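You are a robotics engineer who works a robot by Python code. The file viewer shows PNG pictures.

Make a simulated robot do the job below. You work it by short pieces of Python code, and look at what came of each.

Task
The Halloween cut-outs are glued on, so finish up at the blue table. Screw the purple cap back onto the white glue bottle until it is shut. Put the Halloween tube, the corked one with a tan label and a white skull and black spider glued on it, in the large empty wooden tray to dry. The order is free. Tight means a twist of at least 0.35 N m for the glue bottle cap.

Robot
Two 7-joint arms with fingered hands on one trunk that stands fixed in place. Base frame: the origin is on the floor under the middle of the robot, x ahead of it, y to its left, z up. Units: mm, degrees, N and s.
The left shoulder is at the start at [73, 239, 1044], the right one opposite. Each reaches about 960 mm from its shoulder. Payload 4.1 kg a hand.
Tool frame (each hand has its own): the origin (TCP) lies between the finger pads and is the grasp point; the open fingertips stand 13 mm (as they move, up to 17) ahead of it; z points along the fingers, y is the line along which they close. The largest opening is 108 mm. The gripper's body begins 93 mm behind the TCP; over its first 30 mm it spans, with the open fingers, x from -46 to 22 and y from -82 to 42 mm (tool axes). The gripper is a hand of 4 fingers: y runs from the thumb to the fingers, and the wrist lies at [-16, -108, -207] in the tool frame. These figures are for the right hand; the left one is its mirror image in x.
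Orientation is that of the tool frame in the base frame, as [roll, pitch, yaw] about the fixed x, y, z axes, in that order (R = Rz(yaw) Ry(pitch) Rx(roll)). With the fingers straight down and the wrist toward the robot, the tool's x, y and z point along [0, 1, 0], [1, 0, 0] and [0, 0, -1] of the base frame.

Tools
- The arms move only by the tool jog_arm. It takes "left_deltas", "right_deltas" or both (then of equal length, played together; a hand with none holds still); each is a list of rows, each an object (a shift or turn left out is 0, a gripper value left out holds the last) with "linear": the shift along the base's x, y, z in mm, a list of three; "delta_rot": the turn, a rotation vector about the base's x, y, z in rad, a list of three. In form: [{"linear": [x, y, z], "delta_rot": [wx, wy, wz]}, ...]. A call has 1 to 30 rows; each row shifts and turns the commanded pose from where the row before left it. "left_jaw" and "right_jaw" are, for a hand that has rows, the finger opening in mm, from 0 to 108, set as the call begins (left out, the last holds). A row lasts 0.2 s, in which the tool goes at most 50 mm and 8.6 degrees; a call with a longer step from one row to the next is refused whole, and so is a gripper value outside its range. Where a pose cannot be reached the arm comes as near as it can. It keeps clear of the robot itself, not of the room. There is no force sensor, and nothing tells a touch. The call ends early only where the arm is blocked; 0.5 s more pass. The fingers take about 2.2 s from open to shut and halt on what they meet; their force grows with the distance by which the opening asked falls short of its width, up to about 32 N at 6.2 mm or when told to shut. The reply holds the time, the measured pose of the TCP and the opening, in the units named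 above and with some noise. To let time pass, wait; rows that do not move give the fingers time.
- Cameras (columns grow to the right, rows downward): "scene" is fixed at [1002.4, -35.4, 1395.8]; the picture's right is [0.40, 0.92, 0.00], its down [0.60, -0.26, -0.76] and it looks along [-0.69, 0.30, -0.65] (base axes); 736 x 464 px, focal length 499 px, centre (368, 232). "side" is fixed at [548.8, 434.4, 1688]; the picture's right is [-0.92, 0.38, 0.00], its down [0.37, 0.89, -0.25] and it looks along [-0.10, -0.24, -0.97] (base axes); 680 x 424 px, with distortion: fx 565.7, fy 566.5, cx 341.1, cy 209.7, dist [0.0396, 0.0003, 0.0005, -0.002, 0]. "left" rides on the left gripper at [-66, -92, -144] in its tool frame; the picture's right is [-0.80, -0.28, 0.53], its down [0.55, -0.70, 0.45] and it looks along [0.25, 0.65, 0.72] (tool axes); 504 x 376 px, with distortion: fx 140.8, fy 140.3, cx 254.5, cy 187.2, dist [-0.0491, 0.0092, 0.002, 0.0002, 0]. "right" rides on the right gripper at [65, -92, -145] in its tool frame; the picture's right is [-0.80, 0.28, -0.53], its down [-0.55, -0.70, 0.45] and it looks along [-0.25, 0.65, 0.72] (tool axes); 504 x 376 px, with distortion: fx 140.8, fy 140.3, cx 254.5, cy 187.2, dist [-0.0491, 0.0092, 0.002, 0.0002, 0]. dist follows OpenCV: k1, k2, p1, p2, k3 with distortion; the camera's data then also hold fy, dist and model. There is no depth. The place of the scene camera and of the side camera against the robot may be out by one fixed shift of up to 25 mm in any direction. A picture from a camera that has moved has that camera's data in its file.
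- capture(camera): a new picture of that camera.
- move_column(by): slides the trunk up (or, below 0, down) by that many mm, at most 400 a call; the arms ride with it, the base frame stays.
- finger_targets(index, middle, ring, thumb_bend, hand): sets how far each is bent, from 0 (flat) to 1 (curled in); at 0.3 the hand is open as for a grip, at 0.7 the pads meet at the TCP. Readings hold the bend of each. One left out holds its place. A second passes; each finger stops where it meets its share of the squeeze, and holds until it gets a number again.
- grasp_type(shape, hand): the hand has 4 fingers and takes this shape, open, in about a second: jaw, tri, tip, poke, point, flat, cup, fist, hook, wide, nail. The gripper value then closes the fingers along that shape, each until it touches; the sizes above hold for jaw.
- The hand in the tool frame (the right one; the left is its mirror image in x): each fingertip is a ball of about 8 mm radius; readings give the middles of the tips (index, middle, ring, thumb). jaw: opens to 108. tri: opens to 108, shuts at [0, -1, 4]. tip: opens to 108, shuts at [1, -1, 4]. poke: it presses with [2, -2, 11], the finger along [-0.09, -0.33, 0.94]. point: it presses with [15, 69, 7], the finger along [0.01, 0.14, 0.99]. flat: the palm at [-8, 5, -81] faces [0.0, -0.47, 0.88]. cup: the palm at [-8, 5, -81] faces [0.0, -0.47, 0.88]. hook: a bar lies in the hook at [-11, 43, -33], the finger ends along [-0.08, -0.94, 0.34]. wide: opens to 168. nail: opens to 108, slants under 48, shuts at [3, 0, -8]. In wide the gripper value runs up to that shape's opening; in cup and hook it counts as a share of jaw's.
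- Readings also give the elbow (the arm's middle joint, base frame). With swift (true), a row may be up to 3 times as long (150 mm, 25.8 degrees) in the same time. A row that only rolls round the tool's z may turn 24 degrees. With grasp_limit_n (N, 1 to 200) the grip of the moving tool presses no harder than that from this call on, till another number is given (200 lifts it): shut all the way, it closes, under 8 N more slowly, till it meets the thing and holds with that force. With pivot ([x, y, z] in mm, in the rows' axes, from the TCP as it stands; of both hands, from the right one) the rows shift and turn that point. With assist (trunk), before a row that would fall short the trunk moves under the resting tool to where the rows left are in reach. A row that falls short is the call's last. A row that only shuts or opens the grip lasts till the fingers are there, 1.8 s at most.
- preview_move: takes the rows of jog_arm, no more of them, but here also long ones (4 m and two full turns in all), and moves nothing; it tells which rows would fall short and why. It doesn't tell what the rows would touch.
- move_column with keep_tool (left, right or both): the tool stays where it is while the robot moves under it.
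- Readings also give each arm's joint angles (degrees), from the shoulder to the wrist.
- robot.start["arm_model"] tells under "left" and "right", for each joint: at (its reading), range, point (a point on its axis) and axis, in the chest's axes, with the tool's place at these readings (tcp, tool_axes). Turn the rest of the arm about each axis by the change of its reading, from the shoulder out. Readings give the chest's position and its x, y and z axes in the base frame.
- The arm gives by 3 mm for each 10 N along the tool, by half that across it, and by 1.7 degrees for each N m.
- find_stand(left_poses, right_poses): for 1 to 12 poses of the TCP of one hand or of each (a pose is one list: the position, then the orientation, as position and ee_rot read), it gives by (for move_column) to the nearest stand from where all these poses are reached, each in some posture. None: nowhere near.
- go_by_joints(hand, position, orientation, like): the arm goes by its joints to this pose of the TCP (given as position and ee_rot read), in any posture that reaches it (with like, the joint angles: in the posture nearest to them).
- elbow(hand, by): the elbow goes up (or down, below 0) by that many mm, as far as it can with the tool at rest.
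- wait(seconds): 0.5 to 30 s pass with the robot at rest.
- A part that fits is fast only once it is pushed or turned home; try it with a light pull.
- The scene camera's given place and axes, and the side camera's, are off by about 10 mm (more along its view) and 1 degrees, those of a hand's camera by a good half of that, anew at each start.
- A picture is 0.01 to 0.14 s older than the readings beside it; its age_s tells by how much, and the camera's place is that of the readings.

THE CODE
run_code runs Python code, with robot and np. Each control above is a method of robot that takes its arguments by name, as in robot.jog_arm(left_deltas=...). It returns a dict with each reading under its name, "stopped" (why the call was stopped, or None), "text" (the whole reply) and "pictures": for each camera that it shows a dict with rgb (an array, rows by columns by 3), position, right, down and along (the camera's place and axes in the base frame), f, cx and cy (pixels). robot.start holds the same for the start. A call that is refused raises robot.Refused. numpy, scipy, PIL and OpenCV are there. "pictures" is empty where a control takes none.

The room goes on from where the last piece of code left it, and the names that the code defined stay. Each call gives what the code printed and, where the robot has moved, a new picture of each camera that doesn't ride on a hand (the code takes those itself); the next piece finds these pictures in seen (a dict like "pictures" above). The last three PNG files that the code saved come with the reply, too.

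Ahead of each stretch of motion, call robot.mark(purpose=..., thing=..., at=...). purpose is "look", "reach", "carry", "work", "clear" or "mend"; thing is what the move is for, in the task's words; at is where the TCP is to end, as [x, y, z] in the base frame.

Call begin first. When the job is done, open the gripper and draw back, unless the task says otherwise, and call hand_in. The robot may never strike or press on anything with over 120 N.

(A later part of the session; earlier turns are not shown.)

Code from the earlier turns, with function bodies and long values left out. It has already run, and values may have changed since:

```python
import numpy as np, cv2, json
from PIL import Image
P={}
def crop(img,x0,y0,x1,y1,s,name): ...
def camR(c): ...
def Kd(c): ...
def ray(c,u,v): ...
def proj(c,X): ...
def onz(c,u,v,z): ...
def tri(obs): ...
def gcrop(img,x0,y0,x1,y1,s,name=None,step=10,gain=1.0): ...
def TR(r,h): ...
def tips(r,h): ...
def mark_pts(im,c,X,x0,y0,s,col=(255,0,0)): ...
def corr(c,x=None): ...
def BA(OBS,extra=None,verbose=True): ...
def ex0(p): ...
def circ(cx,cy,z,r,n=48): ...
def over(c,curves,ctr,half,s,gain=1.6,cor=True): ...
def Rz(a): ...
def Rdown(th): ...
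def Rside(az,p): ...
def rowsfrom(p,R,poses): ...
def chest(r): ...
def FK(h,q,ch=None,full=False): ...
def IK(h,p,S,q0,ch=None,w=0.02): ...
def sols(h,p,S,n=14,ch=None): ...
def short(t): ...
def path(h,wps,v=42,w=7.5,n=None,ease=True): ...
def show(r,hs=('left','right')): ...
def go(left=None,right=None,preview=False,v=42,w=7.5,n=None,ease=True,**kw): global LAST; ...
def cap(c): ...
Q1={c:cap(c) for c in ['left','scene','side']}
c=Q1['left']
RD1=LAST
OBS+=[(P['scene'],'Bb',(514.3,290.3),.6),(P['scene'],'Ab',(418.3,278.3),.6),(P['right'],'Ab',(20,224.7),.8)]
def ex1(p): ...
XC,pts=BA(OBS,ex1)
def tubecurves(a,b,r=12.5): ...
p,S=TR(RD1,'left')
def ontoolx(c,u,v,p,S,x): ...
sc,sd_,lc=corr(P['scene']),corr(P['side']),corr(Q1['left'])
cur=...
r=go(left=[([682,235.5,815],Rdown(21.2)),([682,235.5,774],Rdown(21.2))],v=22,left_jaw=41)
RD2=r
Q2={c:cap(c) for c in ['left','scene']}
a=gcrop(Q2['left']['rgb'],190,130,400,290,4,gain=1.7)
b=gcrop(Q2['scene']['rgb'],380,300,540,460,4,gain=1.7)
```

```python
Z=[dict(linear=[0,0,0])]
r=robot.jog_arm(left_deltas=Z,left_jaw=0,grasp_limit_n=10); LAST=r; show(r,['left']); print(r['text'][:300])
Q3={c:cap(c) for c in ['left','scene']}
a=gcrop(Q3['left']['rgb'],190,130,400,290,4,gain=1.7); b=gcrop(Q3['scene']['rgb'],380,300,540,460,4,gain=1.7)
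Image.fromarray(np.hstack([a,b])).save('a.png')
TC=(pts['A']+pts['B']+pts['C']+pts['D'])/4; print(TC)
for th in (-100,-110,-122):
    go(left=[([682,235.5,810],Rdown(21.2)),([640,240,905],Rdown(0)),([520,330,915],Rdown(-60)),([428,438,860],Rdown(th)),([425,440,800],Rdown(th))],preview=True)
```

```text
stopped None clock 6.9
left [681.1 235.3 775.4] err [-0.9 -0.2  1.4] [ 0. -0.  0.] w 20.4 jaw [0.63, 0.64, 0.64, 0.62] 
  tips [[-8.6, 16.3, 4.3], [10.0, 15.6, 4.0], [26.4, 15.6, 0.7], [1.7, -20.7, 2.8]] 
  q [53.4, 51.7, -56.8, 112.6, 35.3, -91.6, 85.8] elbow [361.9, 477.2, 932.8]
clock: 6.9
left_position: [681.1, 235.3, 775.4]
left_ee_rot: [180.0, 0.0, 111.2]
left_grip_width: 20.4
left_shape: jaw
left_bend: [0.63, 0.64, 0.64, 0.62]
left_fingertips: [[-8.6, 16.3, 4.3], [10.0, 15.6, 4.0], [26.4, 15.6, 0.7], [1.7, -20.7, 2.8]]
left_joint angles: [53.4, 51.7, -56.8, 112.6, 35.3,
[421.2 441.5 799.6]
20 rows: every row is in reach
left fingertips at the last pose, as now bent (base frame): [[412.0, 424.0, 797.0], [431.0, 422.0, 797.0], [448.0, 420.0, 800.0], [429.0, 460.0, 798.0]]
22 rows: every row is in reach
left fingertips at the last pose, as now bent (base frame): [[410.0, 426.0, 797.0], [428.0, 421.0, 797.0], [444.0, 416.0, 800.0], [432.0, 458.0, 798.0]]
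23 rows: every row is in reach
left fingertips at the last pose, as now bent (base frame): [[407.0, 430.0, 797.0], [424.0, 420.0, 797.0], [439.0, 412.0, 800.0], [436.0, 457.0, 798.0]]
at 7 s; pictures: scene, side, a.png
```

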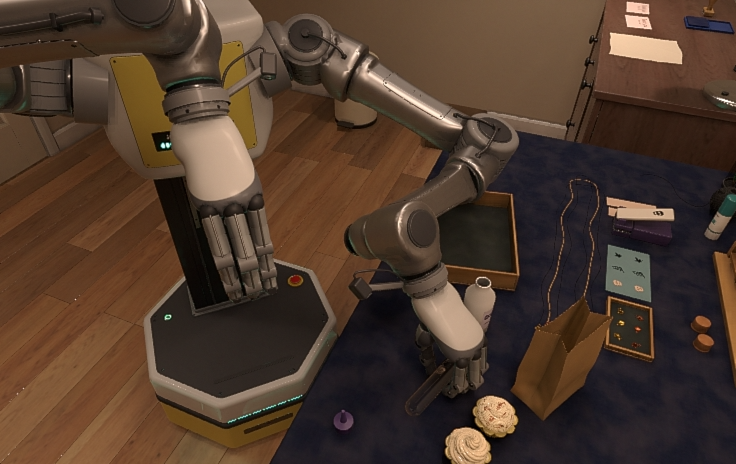

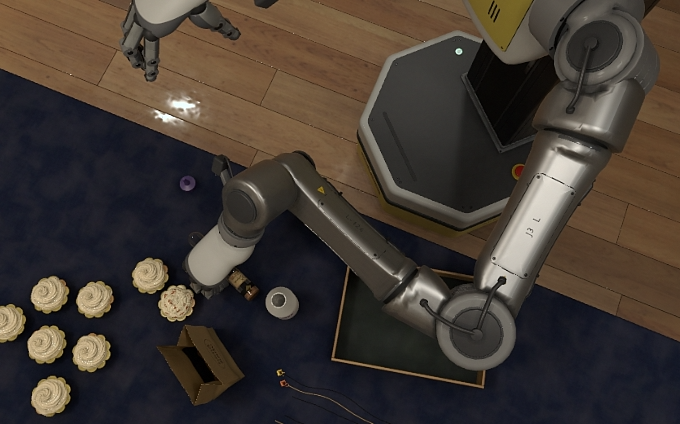

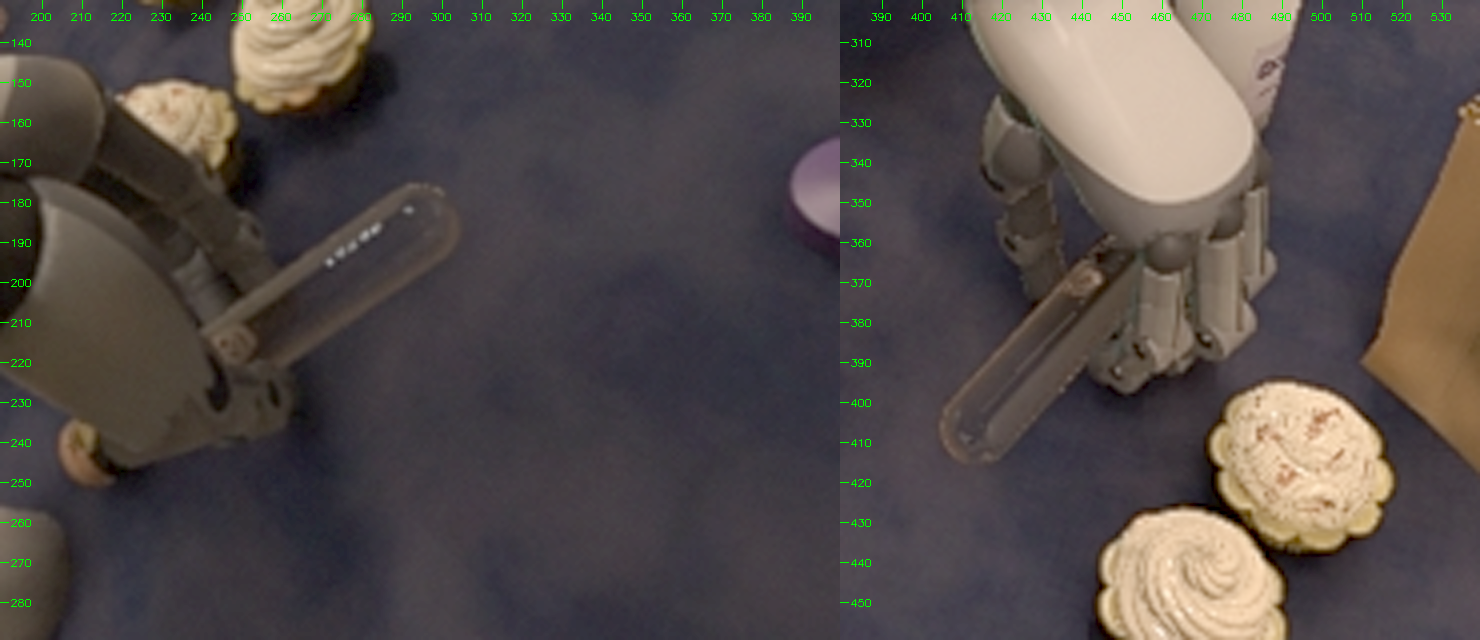

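```python
robot.mark(purpose='carry',thing='Halloween tube',at=[424,441,780])
r=go(left=[([683,234,825],Rdown(21.2)),([650,222,900],Rdown(10)),([540,300,912],Rdown(-45)),([432,434,860],Rdown(-108)),([424,441,805],Rdown(-116))],v=38)
RD4=r
Q4={c:cap(c) for c in ['left','scene','side']}
Image.fromarray(gcrop(Q4['left']['rgb'],100,40,504,376,3,step=20,gain=1.6)).save('a.png')
Image.fromarray(gcrop(Q4['scene']['rgb'],400,160,540,310,6,gain=1.6)).save('b.png')
```

```text
23 rows
stopped None clock 12.2
left [423.3 439.2 806. ] err [-0.7 -1.8  1. ] [-0.4 -0.  -0.3] w 19.0 jaw [0.63, 0.64, 0.65, 0.62] 
  tips [[-7.9, 17.1, 3.7], [10.0, 15.6, 4.0], [28.2, 14.9, 0.5], [0.3, -20.0, 3.3]] 
  q [21.7, 89.8, -19.7, 112.6, 128.3, -88.5, -87.8] elbow [152.3, 618.9, 1051.4]
at 12 s; pictures: scene, side, a.png, b.png
```

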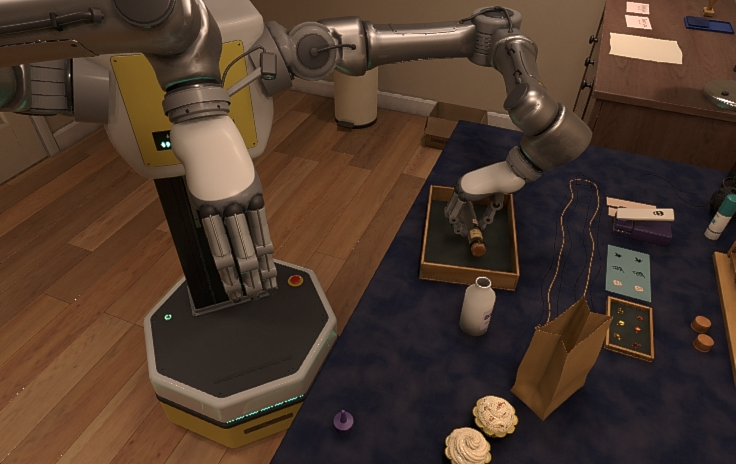

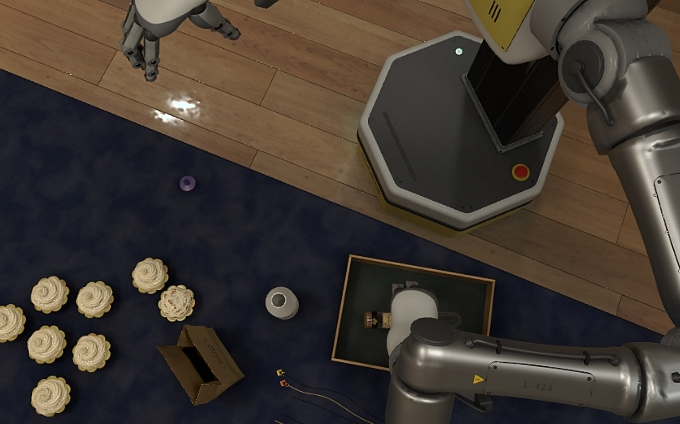

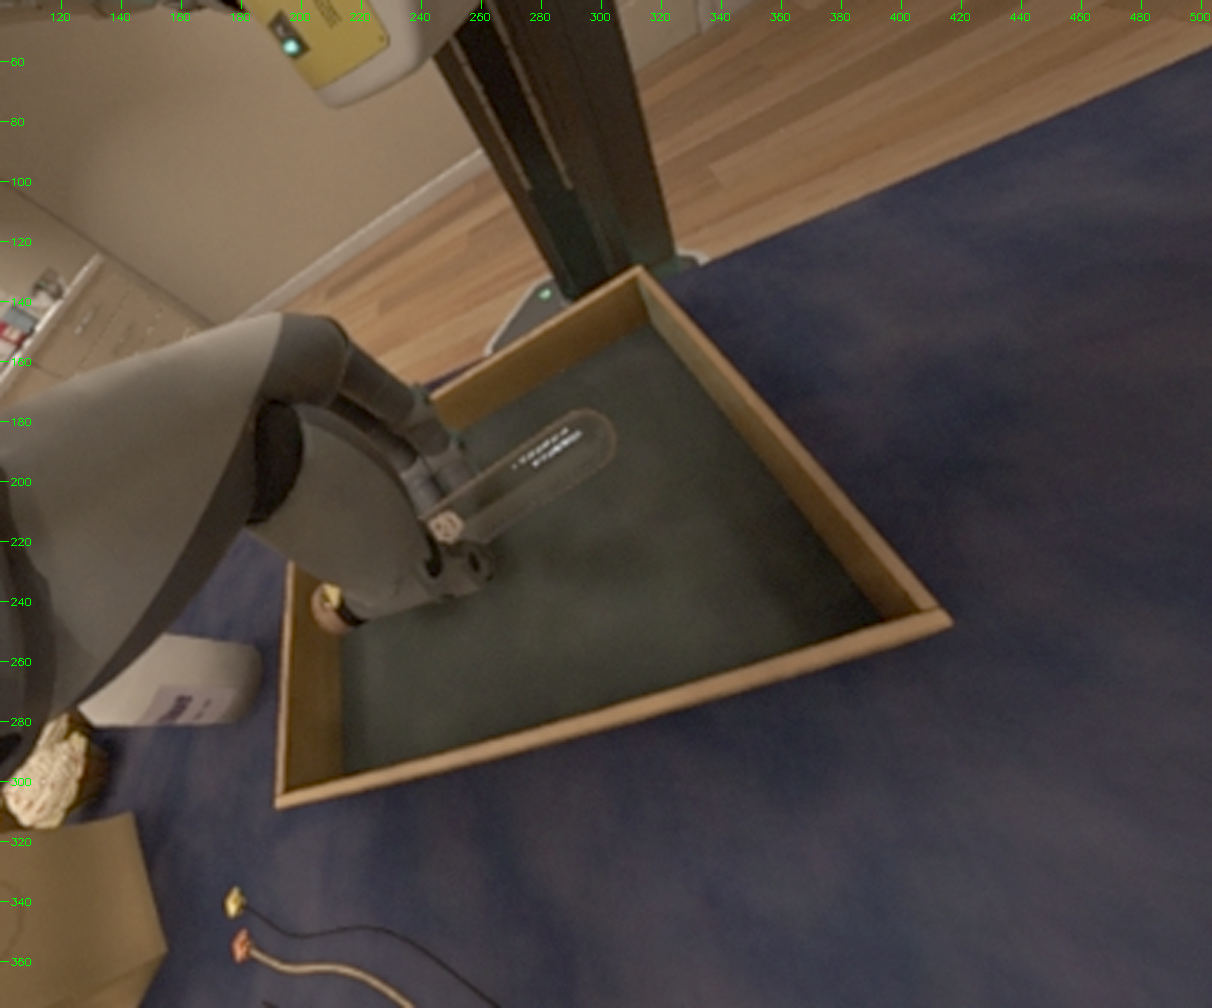

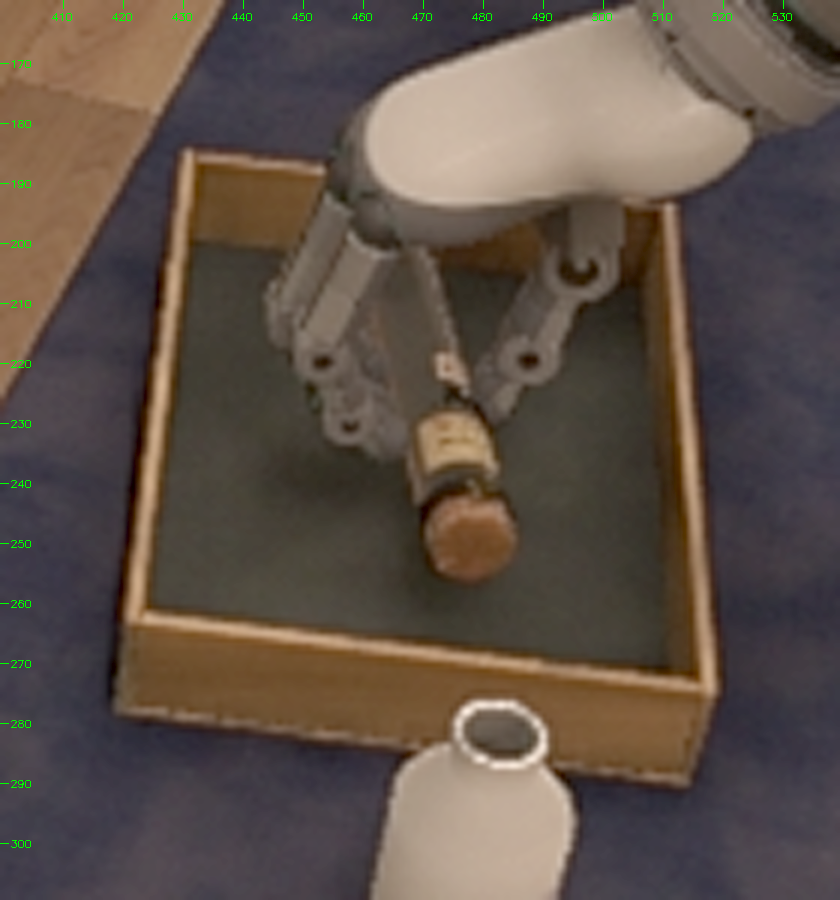

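```python
c=Q4['left']
for k,uv in dict(C=(313,127.5),D=(417.7,246.7),B=(191,308.7),red=(180,354.7),yel=(177.7,340),bag2=(155,356),bag1=(143.8,310),Cf=(316,147.5)).items(): OBS.append((c,k,uv,.6 if k[:3]!='bag' else 1))
OBS.append((P['scene'],'Cf',(430.7,199.8),.6))
OBS.append((Q2['left'],'skull',(246,213.3),.6))
OBS+= [(Q1['scene'],tips(RD1,'left')[3],(432.5,321),1.0),(Q1['scene'],tips(RD1,'left')[0],(465.5,354),1.5),(Q2['scene'],tips(RD2,'left')[3],(427.3,366),1.0)]
XC,pts=BA(OBS,ex1)
cur=[circ(pts['captop'][0],pts['captop'][1],z,r_) for z,r_ in ((760,14),(772,14))]+[pts['captip'][None]]
Image.fromarray(np.hstack([over(c,cur,pts['captop'],h,s) for c,h,s in [(P['scene'],20,12),(Q1['left'],20,12),(Q2['left'],40,6)]])).save('a.png')
```

```text
[ 4.5  1.1 18.1]
[[  1.2   2.7  -6.4   0.2  -0.2   1. ]
 [  2.6  -1.5 -13.    0.9  -0.2   0. ]
 [  0.6   2.3  -3.9   0.2  -0.2  -0. ]
 [  0.7   3.3  -0.7   0.5  -0.2  -0. ]]
A [477.7 303.7 800.3] [0.6 0.7 1.1]
Ab [477.7 303.5 760.8] [0.7 0.8 1.2]
B [569.8 447.3 800.5] [0.5 0.6 1. ]
Bb [569.7 447.3 760.9] [0.6 0.7 1.2]
C [275.2 433.4 800.1] [0.7 0.9 1.1]
Cf [283.4 434.4 764. ] [1.4 1.2 1.9]
D [367.6 576.7 800.2] [0.8 0.6 1.2]
bag1 [731.5 323.4 760.9] [0.9 0.9 1.2]
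bag2 [708.1 416.5 761.1] [1.  0.9 1.3]
bag3 [788.5 338.1 760.8] [1.2 1.4 1.4]
captip [686.3  77.8 797.7] [0.7 0.6 1.5]
captop [686.4  77.7 772.5] [0.7 0.5 1.4]
mouth [607.5 336.4 864.9] [0.5 0.7 1.1]
red [654.8 451.  761.8] [0.6 0.6 1.2]
skull [678.4 236.4 783.9] [0.6 0.6 1.2]
star [658.4 294.5 788.9] [0.7 0.7 1.5]
yel [653.8 433.2 761.8] [0.7 0.6 1.3]
  res left D [ 0.4 -0.8]
  res side captip [-0.8 -0.7]
  res left skull [-0.3 -0.9]
at 12 s; pictures: a.png
```

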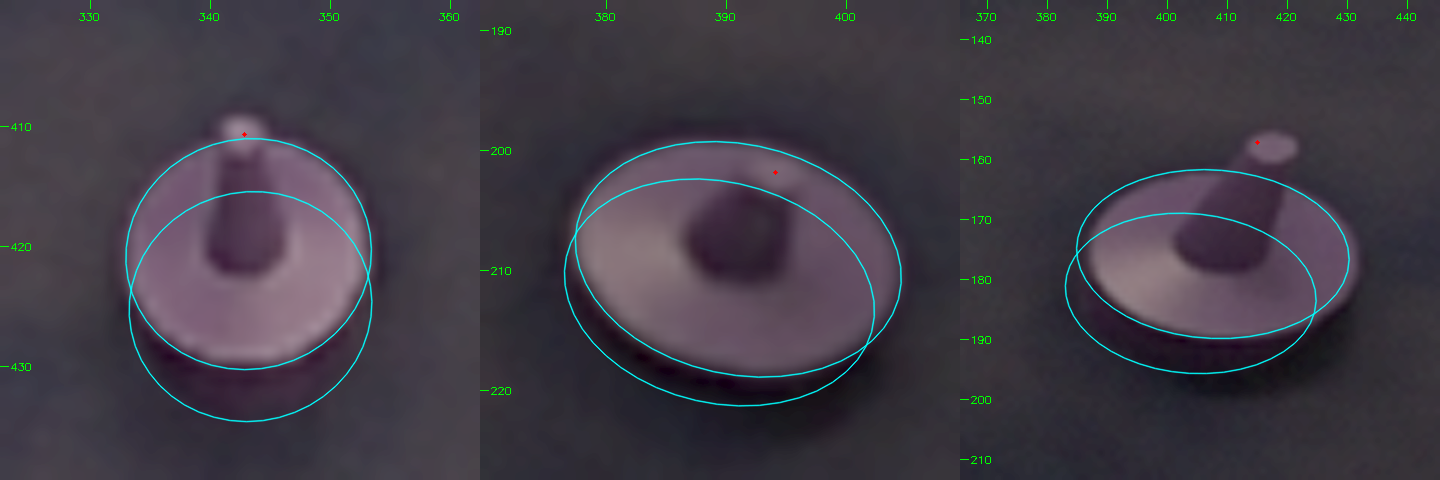

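```python
r=go(left=[([424,441,778.5],Rdown(-116))],v=9)
robot.mark(purpose='clear',thing='Halloween tube',at=[424,441,779])
r=robot.jog_arm(left_deltas=Z,left_jaw=50); LAST=r; show(r,['left'])
Q5={c:cap(c) for c in ['left','scene','side']}
a=gcrop(Q5['left']['rgb'],190,130,400,290,4,gain=1.7); b=gcrop(Q5['scene']['rgb'],390,150,550,310,4,gain=1.7)
Image.fromarray(np.hstack([a,b])).save('a.png')
```

```text
5 rows
stopped None clock 13.7
left [422.4 438.8 779.8] err [-1.6 -2.2  1.3] [-0.3 -0.1 -0.2] w 18.5 jaw [0.63, 0.63, 0.65, 0.62] 
  tips [[-7.9, 17.1, 3.7], [9.2, 15.7, 4.6], [28.2, 14.9, 0.5], [0.3, -20.0, 3.3]] 
  q [20.3, 87.8, -21.0, 112.4, 125.3, -87.2, -88.7] elbow [151.2, 618.3, 1036.2]
stopped None clock 15.3
left [422.3 439.  779.9] err [-1.7 -2.   1.4] [-0.3 -0.1 -0.2] w 46.8 jaw [0.51, 0.51, 0.52, 0.52] 
  tips [[-9.3, 32.0, 5.0], [8.9, 32.6, 4.9], [28.3, 33.5, -0.1], [2.2, -33.3, 2.8]] 
  q [20.2, 87.9, -21.0, 112.4, 125.3, -87.2, -88.7] elbow [151.2, 618.3, 1036.2]
at 15 s; pictures: scene, side, a.png
```

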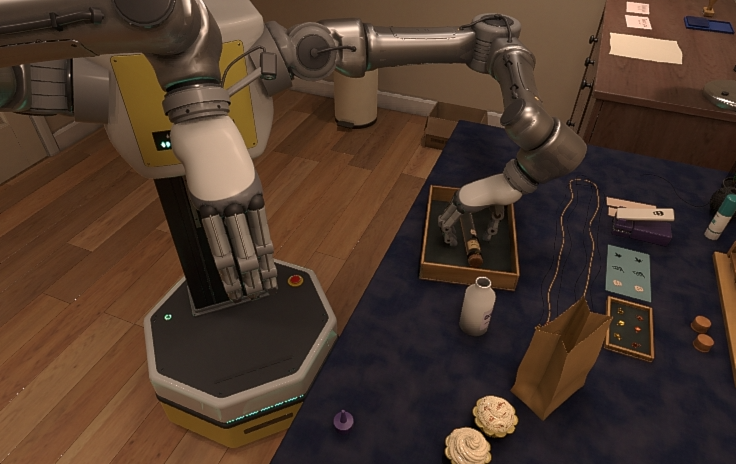

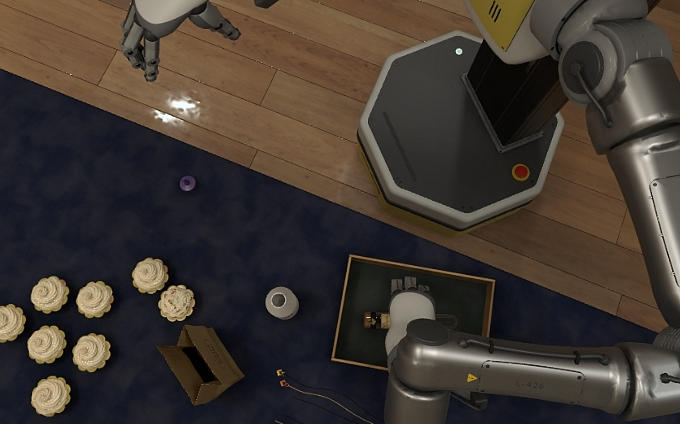

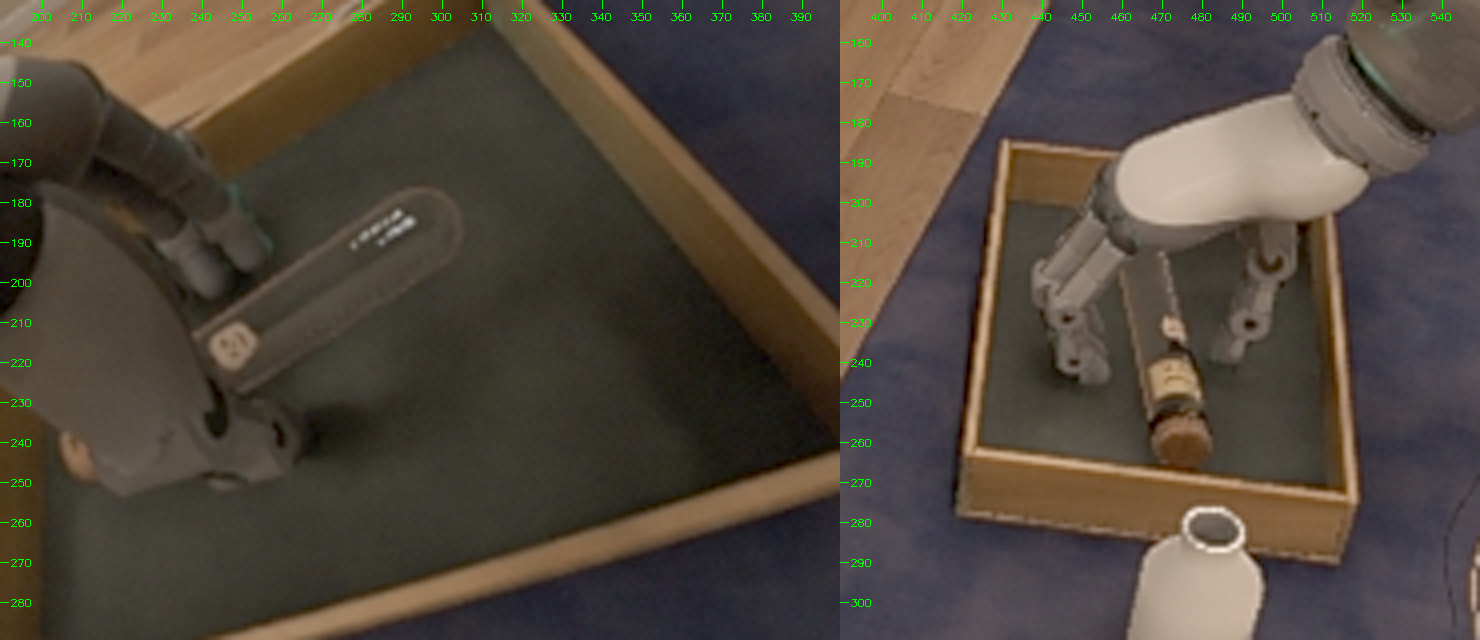

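```python
c=Q2['left']
OBS+=[(c,'captip',(417.5,158),.6),(c,'captop',(409,176),.7)]
XC,pts=BA(OBS,ex1,False); print(pts['captop'],pts['captip'],pts['mouth'])
robot.mark(purpose='reach',thing='purple cap',at=[686,77,774])
r=go(left=[([424,441,830],Rdown(-116)),([480,360,895],Rdown(-103)),([630,160,890],Rdown(-72)),([687,78,845],Rdown(-60))],v=44)
r=robot.grasp_type(shape='tri',hand='left'); LAST=r; show(r,['left']); RD6=r
Q6={c:cap(c) for c in ['left','scene','side']}
a=gcrop(Q6['left']['rgb'],170,130,380,290,4,gain=1.7); b=gcrop(Q6['scene']['rgb'],270,304,430,464,4,gain=1.7)
Image.fromarray(np.hstack([a,b])).save('a.png')
```

```text
[686.5  77.3 772.4] [686.6  77.5 797.6] [607.6 336.1 864.7]
15 rows
stopped None clock 19.2
left [686.9  77.3 846.3] err [-0.1 -0.7  1.3] [ 0.   0.1 -0.1] w 46.9 jaw [0.51, 0.51, 0.52, 0.52] 
  tips [[-9.3, 32.0, 5.0], [9.9, 33.5, 4.7], [28.3, 33.5, -0.1], [2.2, -33.3, 2.8]] 
  q [64.0, 44.3, -48.9, 101.5, 76.2, -68.5, 3.9] elbow [417.7, 420.8, 972.5]
stopped None clock 20.1
left [686.8  77.5 846.3] err [-0.2 -0.5  1.3] [ 0.   0.1 -0.1] w 105.0 tri [0.3, 0.31, 0.92, 0.31] 
  tips [[-8.9, 61.5, 4.0], [8.7, 61.0, 4.1], [26.7, -8.4, -55.0], [7.5, -60.9, 2.2]] 
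  q [64.0, 44.4, -48.9, 101.6, 76.2, -68.5, 3.8] elbow [416.0, 423.8, 973.4]
at 20 s; pictures: scene, side, a.png
```

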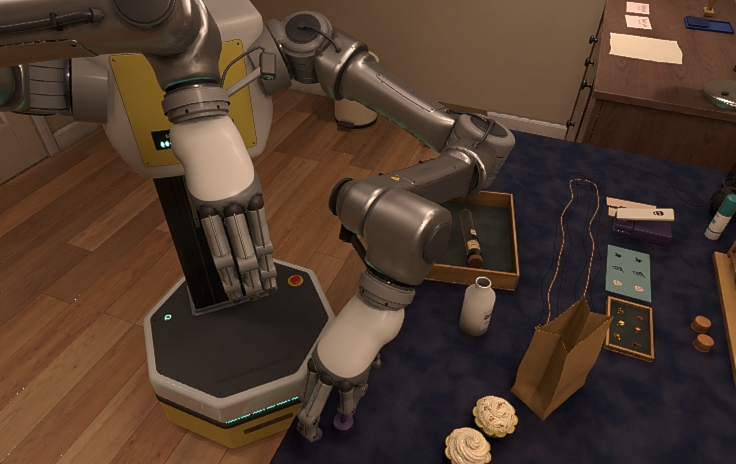

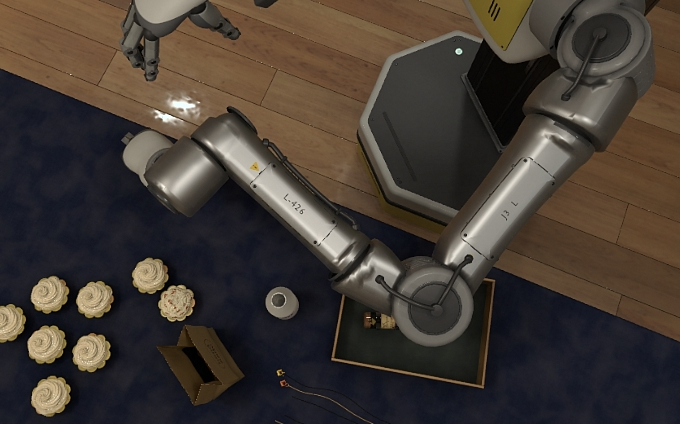

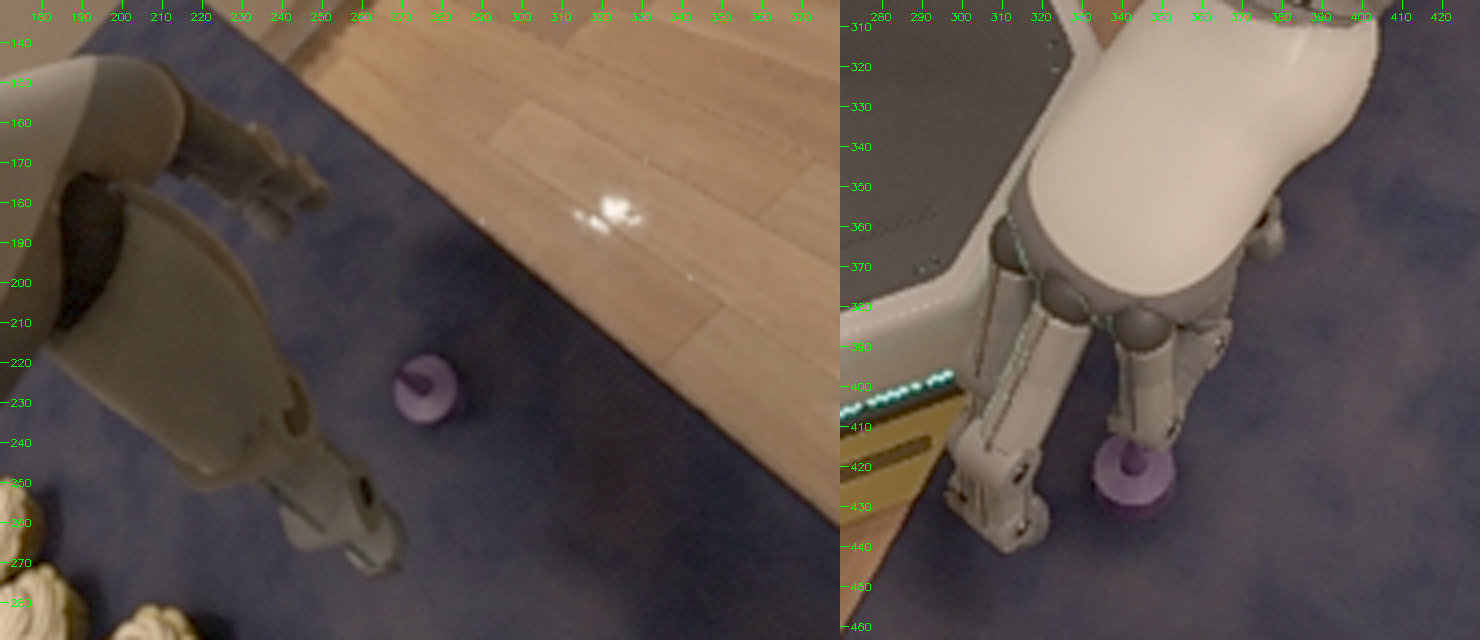

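```python
c=Q6['left']; print(proj(corr(c),pts['captop']),proj(corr(c),pts['captip']))
def purple(img,u,v,h):
    x0,y0=int(u-h),int(v-h); a=cv2.resize(img[y0:y0+2*h,x0:x0+2*h].astype(np.float32),None,fx=8,fy=8,interpolation=cv2.INTER_CUBIC)
    return a,x0,y0
a,x0,y0=purple(c['rgb'],276,226,14); g=a.sum(2); th=(np.percentile(g,20)+np.percentile(g,92))/2
m=(g>th).astype(np.uint8); cs=max(cv2.findContours(m,cv2.RETR_EXTERNAL,cv2.CHAIN_APPROX_NONE)[0],key=len)
hull=cv2.convexHull(cs); e=cv2.fitEllipse(hull); uv=(x0+(e[0][0]+.5)/8-.5,y0+(e[0][1]+.5)/8-.5); print(uv,np.array(e[1])/8)
OBS.append((c,'captop',uv,.4))
XC,pts=BA(OBS,ex1,False); print(pts['captop'],pts['captip'],pts['mouth'],pts['Ab'],pts['bag1'])
print(onz(corr(c),*uv,772.5))
cur=[circ(pts['captop'][0],pts['captop'][1],z,r_) for z,r_ in ((760.8,13.6),(772.5,13.6))]+[pts['captip'][None]]
Image.fromarray(np.hstack([over(c,cur,pts['captop'],h,s) for c,h,s in [(P['scene'],20,12),(Q6['left'],20,12),(Q2['left'],40,6)]])).save('a.png')
```

```text
[276.6 227.2] [269.9 223.4]
(275.48381900787354, 227.1395034790039) [15.  16.7]
[687.2  77.2 772.9] [687.2  77.3 797.8] [607.7 336.1 864.6] [477.8 302.8 760.2] [731.7 323.3 760.2]
[688.4  77.1 772.5]
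at 20 s; pictures: a.png
```

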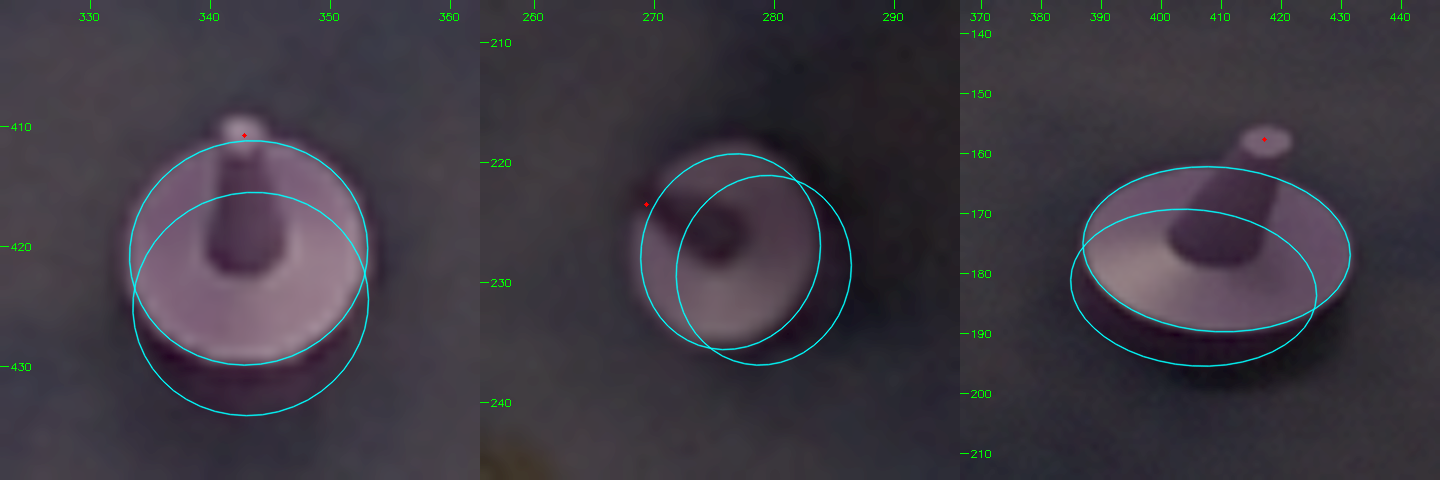

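```python
r=go(left=[([687.2,77.8,772.3],Rdown(-60))],v=14,left_jaw=42); RD7=r
Q7={c:cap(c) for c in ['left','scene']}
p,S=TR(r,'left')
cur=[circ(687.5,77.2,z,r_) for z,r_ in ((760.5,13.6),(772.7,13.6))]+[tips(r,'left')]
Image.fromarray(np.hstack([over(c,cur,pts['captop'],h,s) for c,h,s in [(Q7['scene'],40,8),(Q7['left'],40,8)]])).save('a.png')
```

```text
7 rows
stopped None clock 22.0
left [685.3  78.2 773. ] err [-1.9  0.4  0.7] [ 0.   0.1 -0.1] w 42.8 tri [0.54, 0.54, 0.95, 0.54] 
  tips [[-9.5, 29.3, 4.2], [10.6, 29.1, 3.7], [27.4, -7.3, -60.5], [2.5, -28.8, 2.5]] 
  q [58.2, 42.3, -51.6, 99.9, 70.9, -63.5, 1.6] elbow [399.9, 418.9, 928.7]
at 22 s; pictures: scene, side, a.png
```

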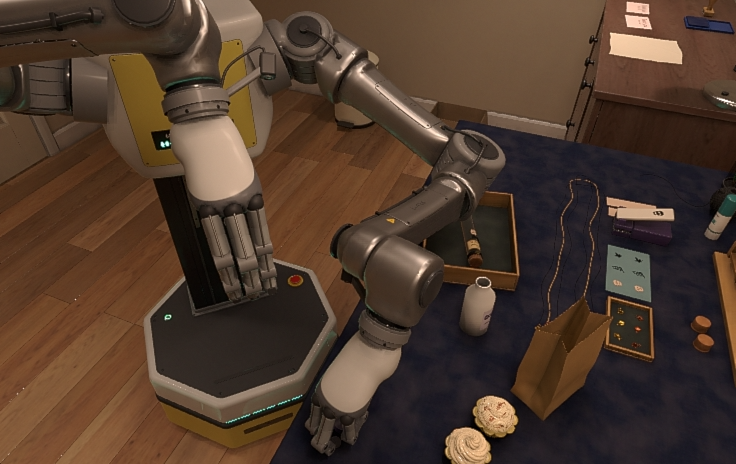

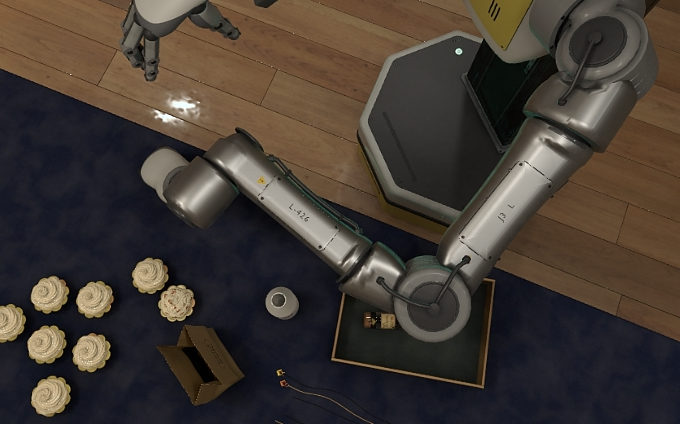

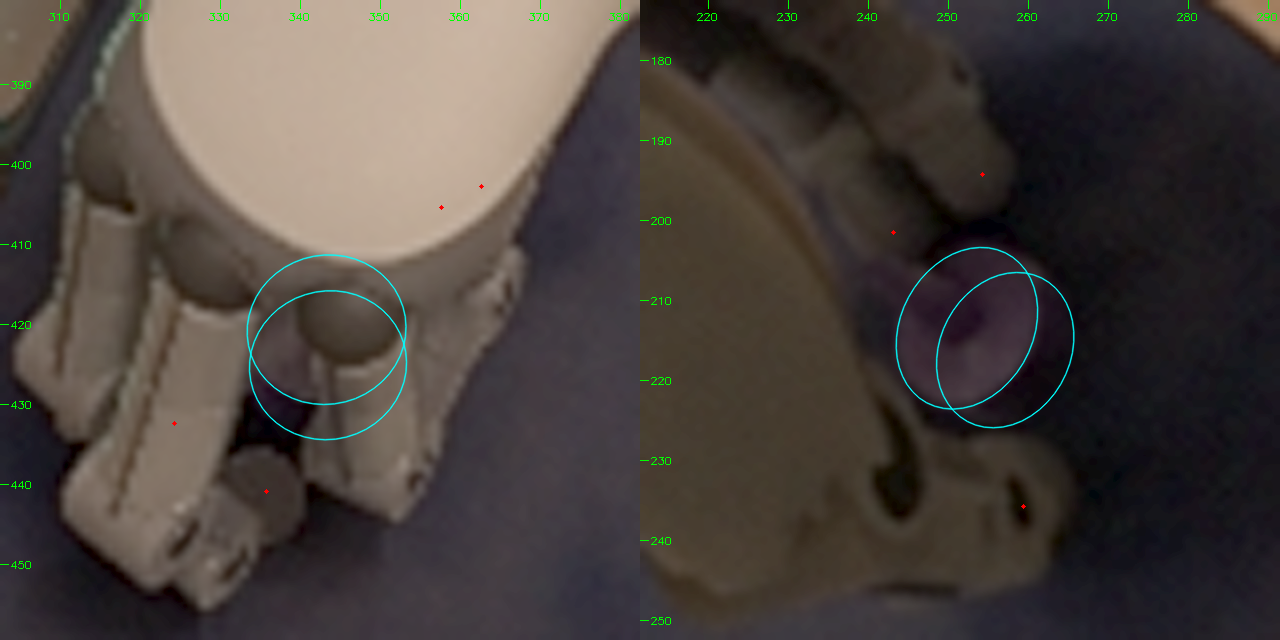

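```python
r=robot.jog_arm(left_deltas=Z,left_jaw=0,grasp_limit_n=20); LAST=r; show(r,['left']); RD8=r
Q8={c:cap(c) for c in ['left','scene']}
p,S=TR(r,'left'); cc=p+S@[0.7,0.5,0]
cur=[circ(cc[0],cc[1],z,r_) for z,r_ in ((760.5,13.6),(772.7,13.6))]+[tips(r,'left'),np.array([[cc[0],cc[1],797.7]])]
Image.fromarray(np.hstack([over(c,cur,pts['captop'],h,s,gain=2.0) for c,h,s in [(Q8['scene'],40,8),(Q8['left'],32,10)]])).save('a.png')
# preview the next stretch
L=[([687,78,815],Rdown(-55)),([680,200,905],Rdown(10)),([607.7,336,915],Rdown(95))]
go(left=L,preview=True)
```

```text
stopped None clock 22.9
left [685.2  78.2 773.1] err [-2.   0.4  0.8] [ 0.   0.1 -0.1] w 25.1 tri [0.61, 0.62, 0.95, 0.6] 
  tips [[-9.1, 19.9, 4.1], [9.7, 17.5, 3.6], [27.4, -7.3, -60.5], [0.9, -22.2, 2.6]] 
  q [58.2, 42.3, -51.6, 99.9, 70.9, -63.5, 1.6] elbow [399.9, 418.9, 928.7]
23 rows: every row is in reach
left fingertips at the last pose, as now bent (base frame): [[614.0, 355.0, 912.0], [595.0, 353.0, 912.0], [580.0, 326.0, 976.0], [607.0, 314.0, 913.0]]
at 23 s; pictures: scene, side, a.png
```

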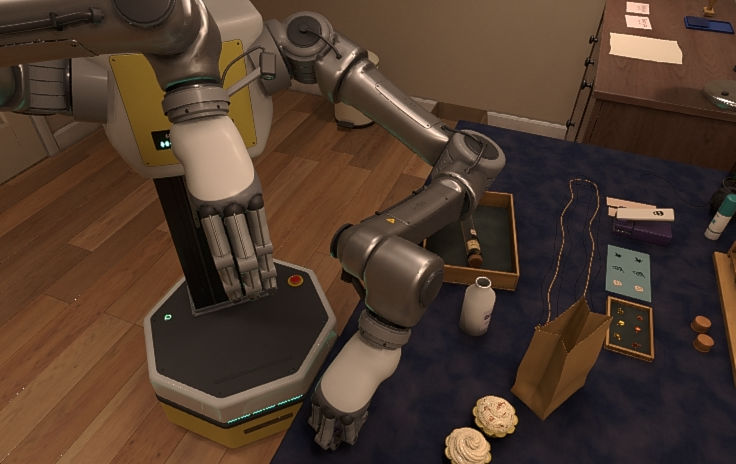

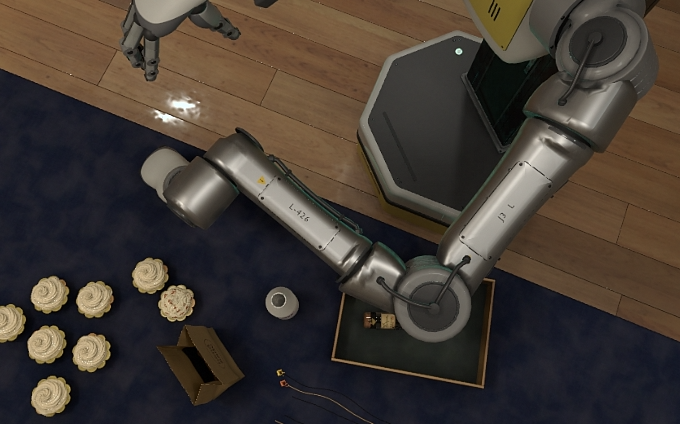

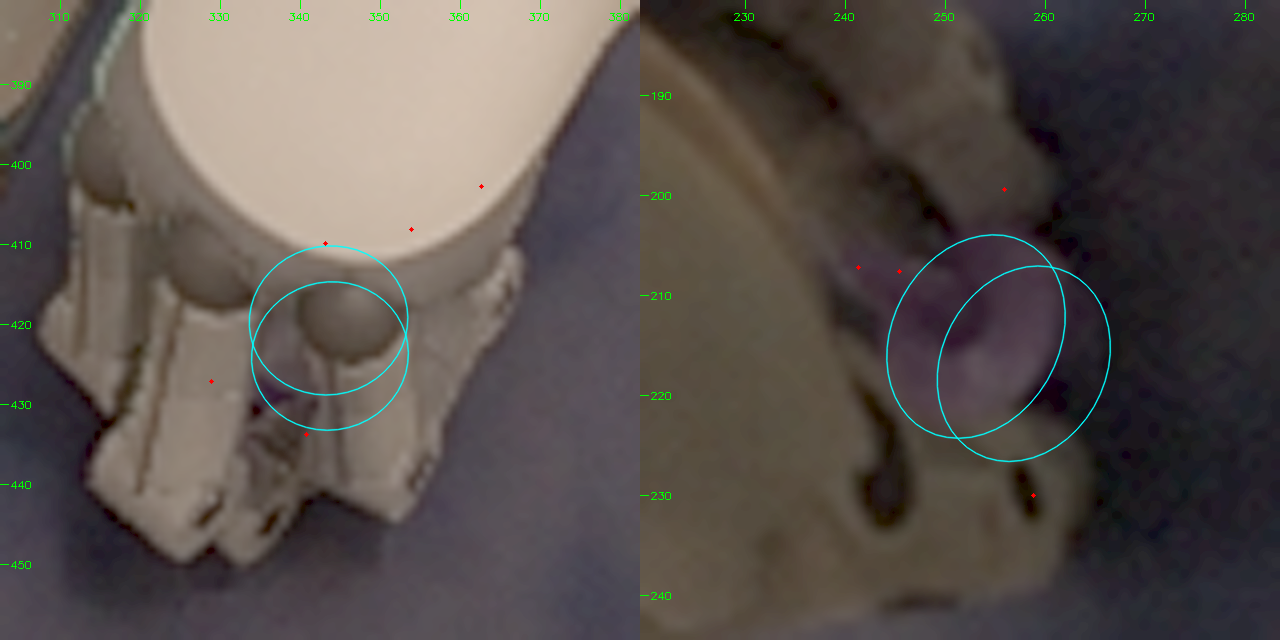

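```python
sd_=corr(P['side']);E0,E1=onz(sd_,0,69,760.5),onz(sd_,510,272,760.5);print(E0,E1)
ne=np.cross(E1-E0,[0,0,1]);ne/=np.linalg.norm(ne);print(ne)
def wristinfo(h,q):
    p,S,J,Ax=FK(h,q,None,True)
    # foot of joint-6 axis on joint-5 axis
    t=np.linalg.lstsq(np.stack([Ax[4],-Ax[5]],1),J[5]-J[4],rcond=None)[0]; f=J[4]+t[0]*Ax[4]
    return J,f
for az,pi in ((95,15),(100,15),(100,20),(105,20),(110,20),(100,25),(65,20),(55,20)):
    for q00 in ([65,9,-62,75,-160,22,-56],[85,11,-85,70,-160,22,-35],[100,8,-100,70,-160,22,-20]):
        q,e=IK('right',np.array([607.7,336,808.]),Rside(az,pi),np.array(q00,float),w=.05)
        J,f=wristinfo('right',q)
        print(az,pi,q,round(e,1),'elbow',J[3],'wrist',J[5],'foot',f,'in table by',round((f-E0)@ne),round((J[5]-E0)@ne))
```

```text
[ 930.7 -260.   760.5] [234.2 430.4 760.5]
[ 0.7  0.7 -0. ]
95 15 [  63.3    8.6  -62.1   74.9 -162.    21.3  -56.5] 0.0 elbow [ 431.4 -199.5  882.2] wrist [517.7 123.3 845.9] foot [562.8 104.9 889.2] in table by 0 -18
95 15 [  63.4    8.7  -62.2   74.9 -162.    21.3  -56.3] 0.1 elbow [ 431.7 -199.6  882.7] wrist [517.8 123.3 846. ] foot [562.8 105.  889.4] in table by 0 -18
95 15 [  63.5    8.7  -62.2   74.9 -162.    21.3  -56.2] 0.2 elbow [ 431.8 -199.6  882.9] wrist [517.9 123.2 846. ] foot [562.9 105.  889.5] in table by 0 -18
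100 15 [  69.3   10.4  -69.3   70.9 -155.7   12.9  -54.3] 0.0 elbow [ 447.5 -199.   918.1] wrist [536.6 116.2 845.9] foot [581.8 103.  890.9] in table by 12 -10
100 15 [  71.2   10.8  -71.5   72.2 -162.    13.7  -45.3] 0.0 elbow [ 451.6 -198.1  929.3] wrist [536.6 116.2 846. ] foot [575.6 107.9 897.5] in table by 11 -10
100 15 [  71.2   10.8  -71.5   72.2 -162.    13.7  -45.2] 0.1 elbow [ 451.7 -198.   929.5] wrist [536.7 116.2 846. ] foot [575.6 107.9 897.5] in table by 11 -10
100 20 [  73.5   11.1  -72.7   71.4 -151.3   16.2  -55.9] 0.0 elbow [ 456.2 -195.1  943.8] wrist [535.9 120.3 863.5] foot [581.4 110.  909. ] in table by 17 -8
100 20 [  78.    11.7  -78.1   73.5 -162.    17.   -38.5] 0.0 elbow [ 463.2 -189.7  971.4] wrist [535.9 120.3 863.6] foot [568.7 120.5 919.9] in table by 15 -8
100 20 [  78.1   11.7  -78.1   73.5 -162.    17.   -38.4] 0.1 elbow [ 463.3 -189.6  971.6] wrist [535.9 120.3 863.6] foot [568.7 120.6 919.9] in table by 15 -8
105 20 [  80.6   11.5  -82.    67.8 -150.     6.9  -47.8] 0.1 elbow [ 465.7 -184.   985.8] wrist [554.9 114.8 863.5] foot [595.3 112.9 914.6] in table by 29 2
105 20 [  82.3   11.6  -83.6   70.  -161.6    8.7  -33.9] 0.0 elbow [ 467.3 -181.2  996.2] wrist [555.  114.8 863.6] foot [583.5 120.4 921.9] in table by 26 2
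105 20 [  82.4   11.6  -83.7   70.1 -162.     8.7  -33.3] 0.0 elbow [ 467.4 -181.1  996.8] wrist [555.  114.8 863.6] foot [583.  120.7 922.1] in table by 26 2
110 20 [  85.4   10.7  -88.6   64.5 -154.1   -1.3  -37.7] 0.1 elbow [ 468.1 -169.7 1012.9] wrist [574.4 111.1 863.5] foot [605.9 117.3 920.1] in table by 39 13
110 20 [  85.3   10.9  -87.9   65.9 -161.4    0.2  -30.8] 0.0 elbow [ 468.3 -170.7 1012.8] wrist [574.4 111.1 863.6] foot [599.3 120.4 923. ] in table by 37 13
110 20 [  85.3   10.9  -87.8   66.  -162.     0.3  -30.2] 0.0 elbow [ 468.3 -170.7 1013. ] wrist [574.4 111.1 863.6] foot [598.7 120.7 923.2] in table by 37 13
100 25 [  77.4   11.4  -75.7   71.3 -146.1   19.1  -58.8] 0.0 elbow [ 462.4 -189.   968.2] wrist [534.9 125.8 880.8] foot [581.4 117.6 925.6] in table by 22 -5
100 25 [  84.9   11.6  -84.7   73.7 -159.    18.9  -34.6] 0.0 elbow [ 469.1 -175.7 1013.2] wrist [534.9 125.8 880.8] foot [563.5 133.4 938.8] in table by 21 -5
100 25 [  86.5   11.5  -86.6   74.3 -162.    19.2  -29.3] 0.1 elbow [ 469.6 -172.  1022.4] wrist [534.9 125.8 880.8] foot [558.8 136.8 940.4] in table by 20 -5
65 20 [ 103.1   -4.  -103.6   78.7 -162.    65.7   16.3] 0.2 elbow [ 430.3  -49.6 1088.1] wrist [425.1 200.6 863.7] foot [425.3 235.5 918.7] in table by -4 -29
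65 20 [ 103.2   -4.  -103.6   78.7 -162.    65.7   16.3] 0.1 elbow [ 430.3  -49.5 1088.2] wrist [425.2 200.5 863.6] foot [425.3 235.5 918.6] in table by -4 -29
65 20 [ 103.2   -4.  -103.6   78.7 -162.    65.7   16.4] 0.1 elbow [ 430.2  -49.4 1088.3] wrist [425.2 200.5 863.6] foot [425.3 235.5 918.5] in table by -4 -29
55 20 [  97.3   -6.6  -95.7   74.8 -162.    76.8    8.7] 0.1 elbow [ 427.5  -44.  1050.7] wrist [404.4 234.3 863.6] foot [413.8 261.4 922.1] in table by 6 -19
55 20 [  97.3   -6.6  -95.7   74.8 -162.    76.8    8.7] 0.1 elbow [ 427.4  -44.  1050.8] wrist [404.4 234.2 863.6] foot [413.7 261.4 922.1] in table by 6 -19
55 20 [  97.3   -6.6  -95.7   74.8 -162.    76.8    8.7] 0.0 elbow [ 427.4  -44.  1050.8] wrist [404.4 234.2 863.6] foot [413.7 261.4 922. ] in table by 6 -19
at 23 s; pictures: none, as the robot has not moved
```

```python
p,S=TR(RD8,'left')
print('ring PIP',ontoolx(Q8['scene'],355.2,438.5,p,S,36),'ring DIP',ontoolx(Q8['scene'],366,416,p,S,35),'mid PIP',ontoolx(Q8['scene'],328.3,443.5,p,S,19))
M=pts['mouth'].copy()
robot.mark(purpose='carry',thing='purple cap',at=[607.7,336,868])
r=go(left=[([687,80,815],Rdown(-55)),([680,200,905],Rdown(10)),([608.5,336.5,915],Rdown(95))],v=40,w=7.8); RD9=r
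Q9={c:cap(c) for c in ['left','scene','side','right']}
p,S=TR(r,'left'); cc=p+S@[0.7,0.5,0]
cur=[circ(cc[0],cc[1],p[2]+z,r_) for z,r_ in ((-12.6,13.6),(-.4,13.6))]+[tips(r,'left'),np.array([[cc[0],cc[1],p[2]+24.6]]),circ(*M,11.7)]
Image.fromarray(np.hstack([over(c,cur,[608,336,890],h,s,gain=2.0) for c,h,s in [(Q9['scene'],40,8),(Q9['left'],32,10)]])).save('a.png')
for az in (100,105):
    d=Rside(az,20)[:,2]; G=np.array([607.7,336,808])
    go(right=[(G-85*d+[0,0,5],Rside(az,20)),(G,Rside(az,20))],preview=True)
```

```text
ring PIP [ 36.   19.4 -18.6] ring DIP [ 35.   -4.7 -39.6] mid PIP [ 19.   51.8 -36.9]
22 rows
stopped None clock 27.8
left [608.3 336.9 916.9] err [-0.2  0.4  1.9] [-0.1 -0.  -0.1] w 18.4 tri [0.64, 0.65, 1.0, 0.61] 
  tips [[-9.0, 15.6, 3.4], [9.2, 14.5, 4.1], [27.0, -5.0, -71.1], [1.2, -19.1, 3.0]] 
  q [92.3, 65.8, -84.1, 112.9, 87.9, -115.3, 157.3] elbow [366.3, 482.9, 1157.4]
13 rows: every row is in reach
right fingertips at the last pose, as now bent (base frame): [[666.0, 352.0, 815.0], [668.0, 346.0, 798.0], [669.0, 336.0, 782.0], [547.0, 324.0, 801.0]]
14 rows: every row is in reach
right fingertips at the last pose, as now bent (base frame): [[664.0, 357.0, 815.0], [667.0, 351.0, 798.0], [669.0, 341.0, 782.0], [548.0, 318.0, 801.0]]
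at 28 s; pictures: scene, side, a.png
```

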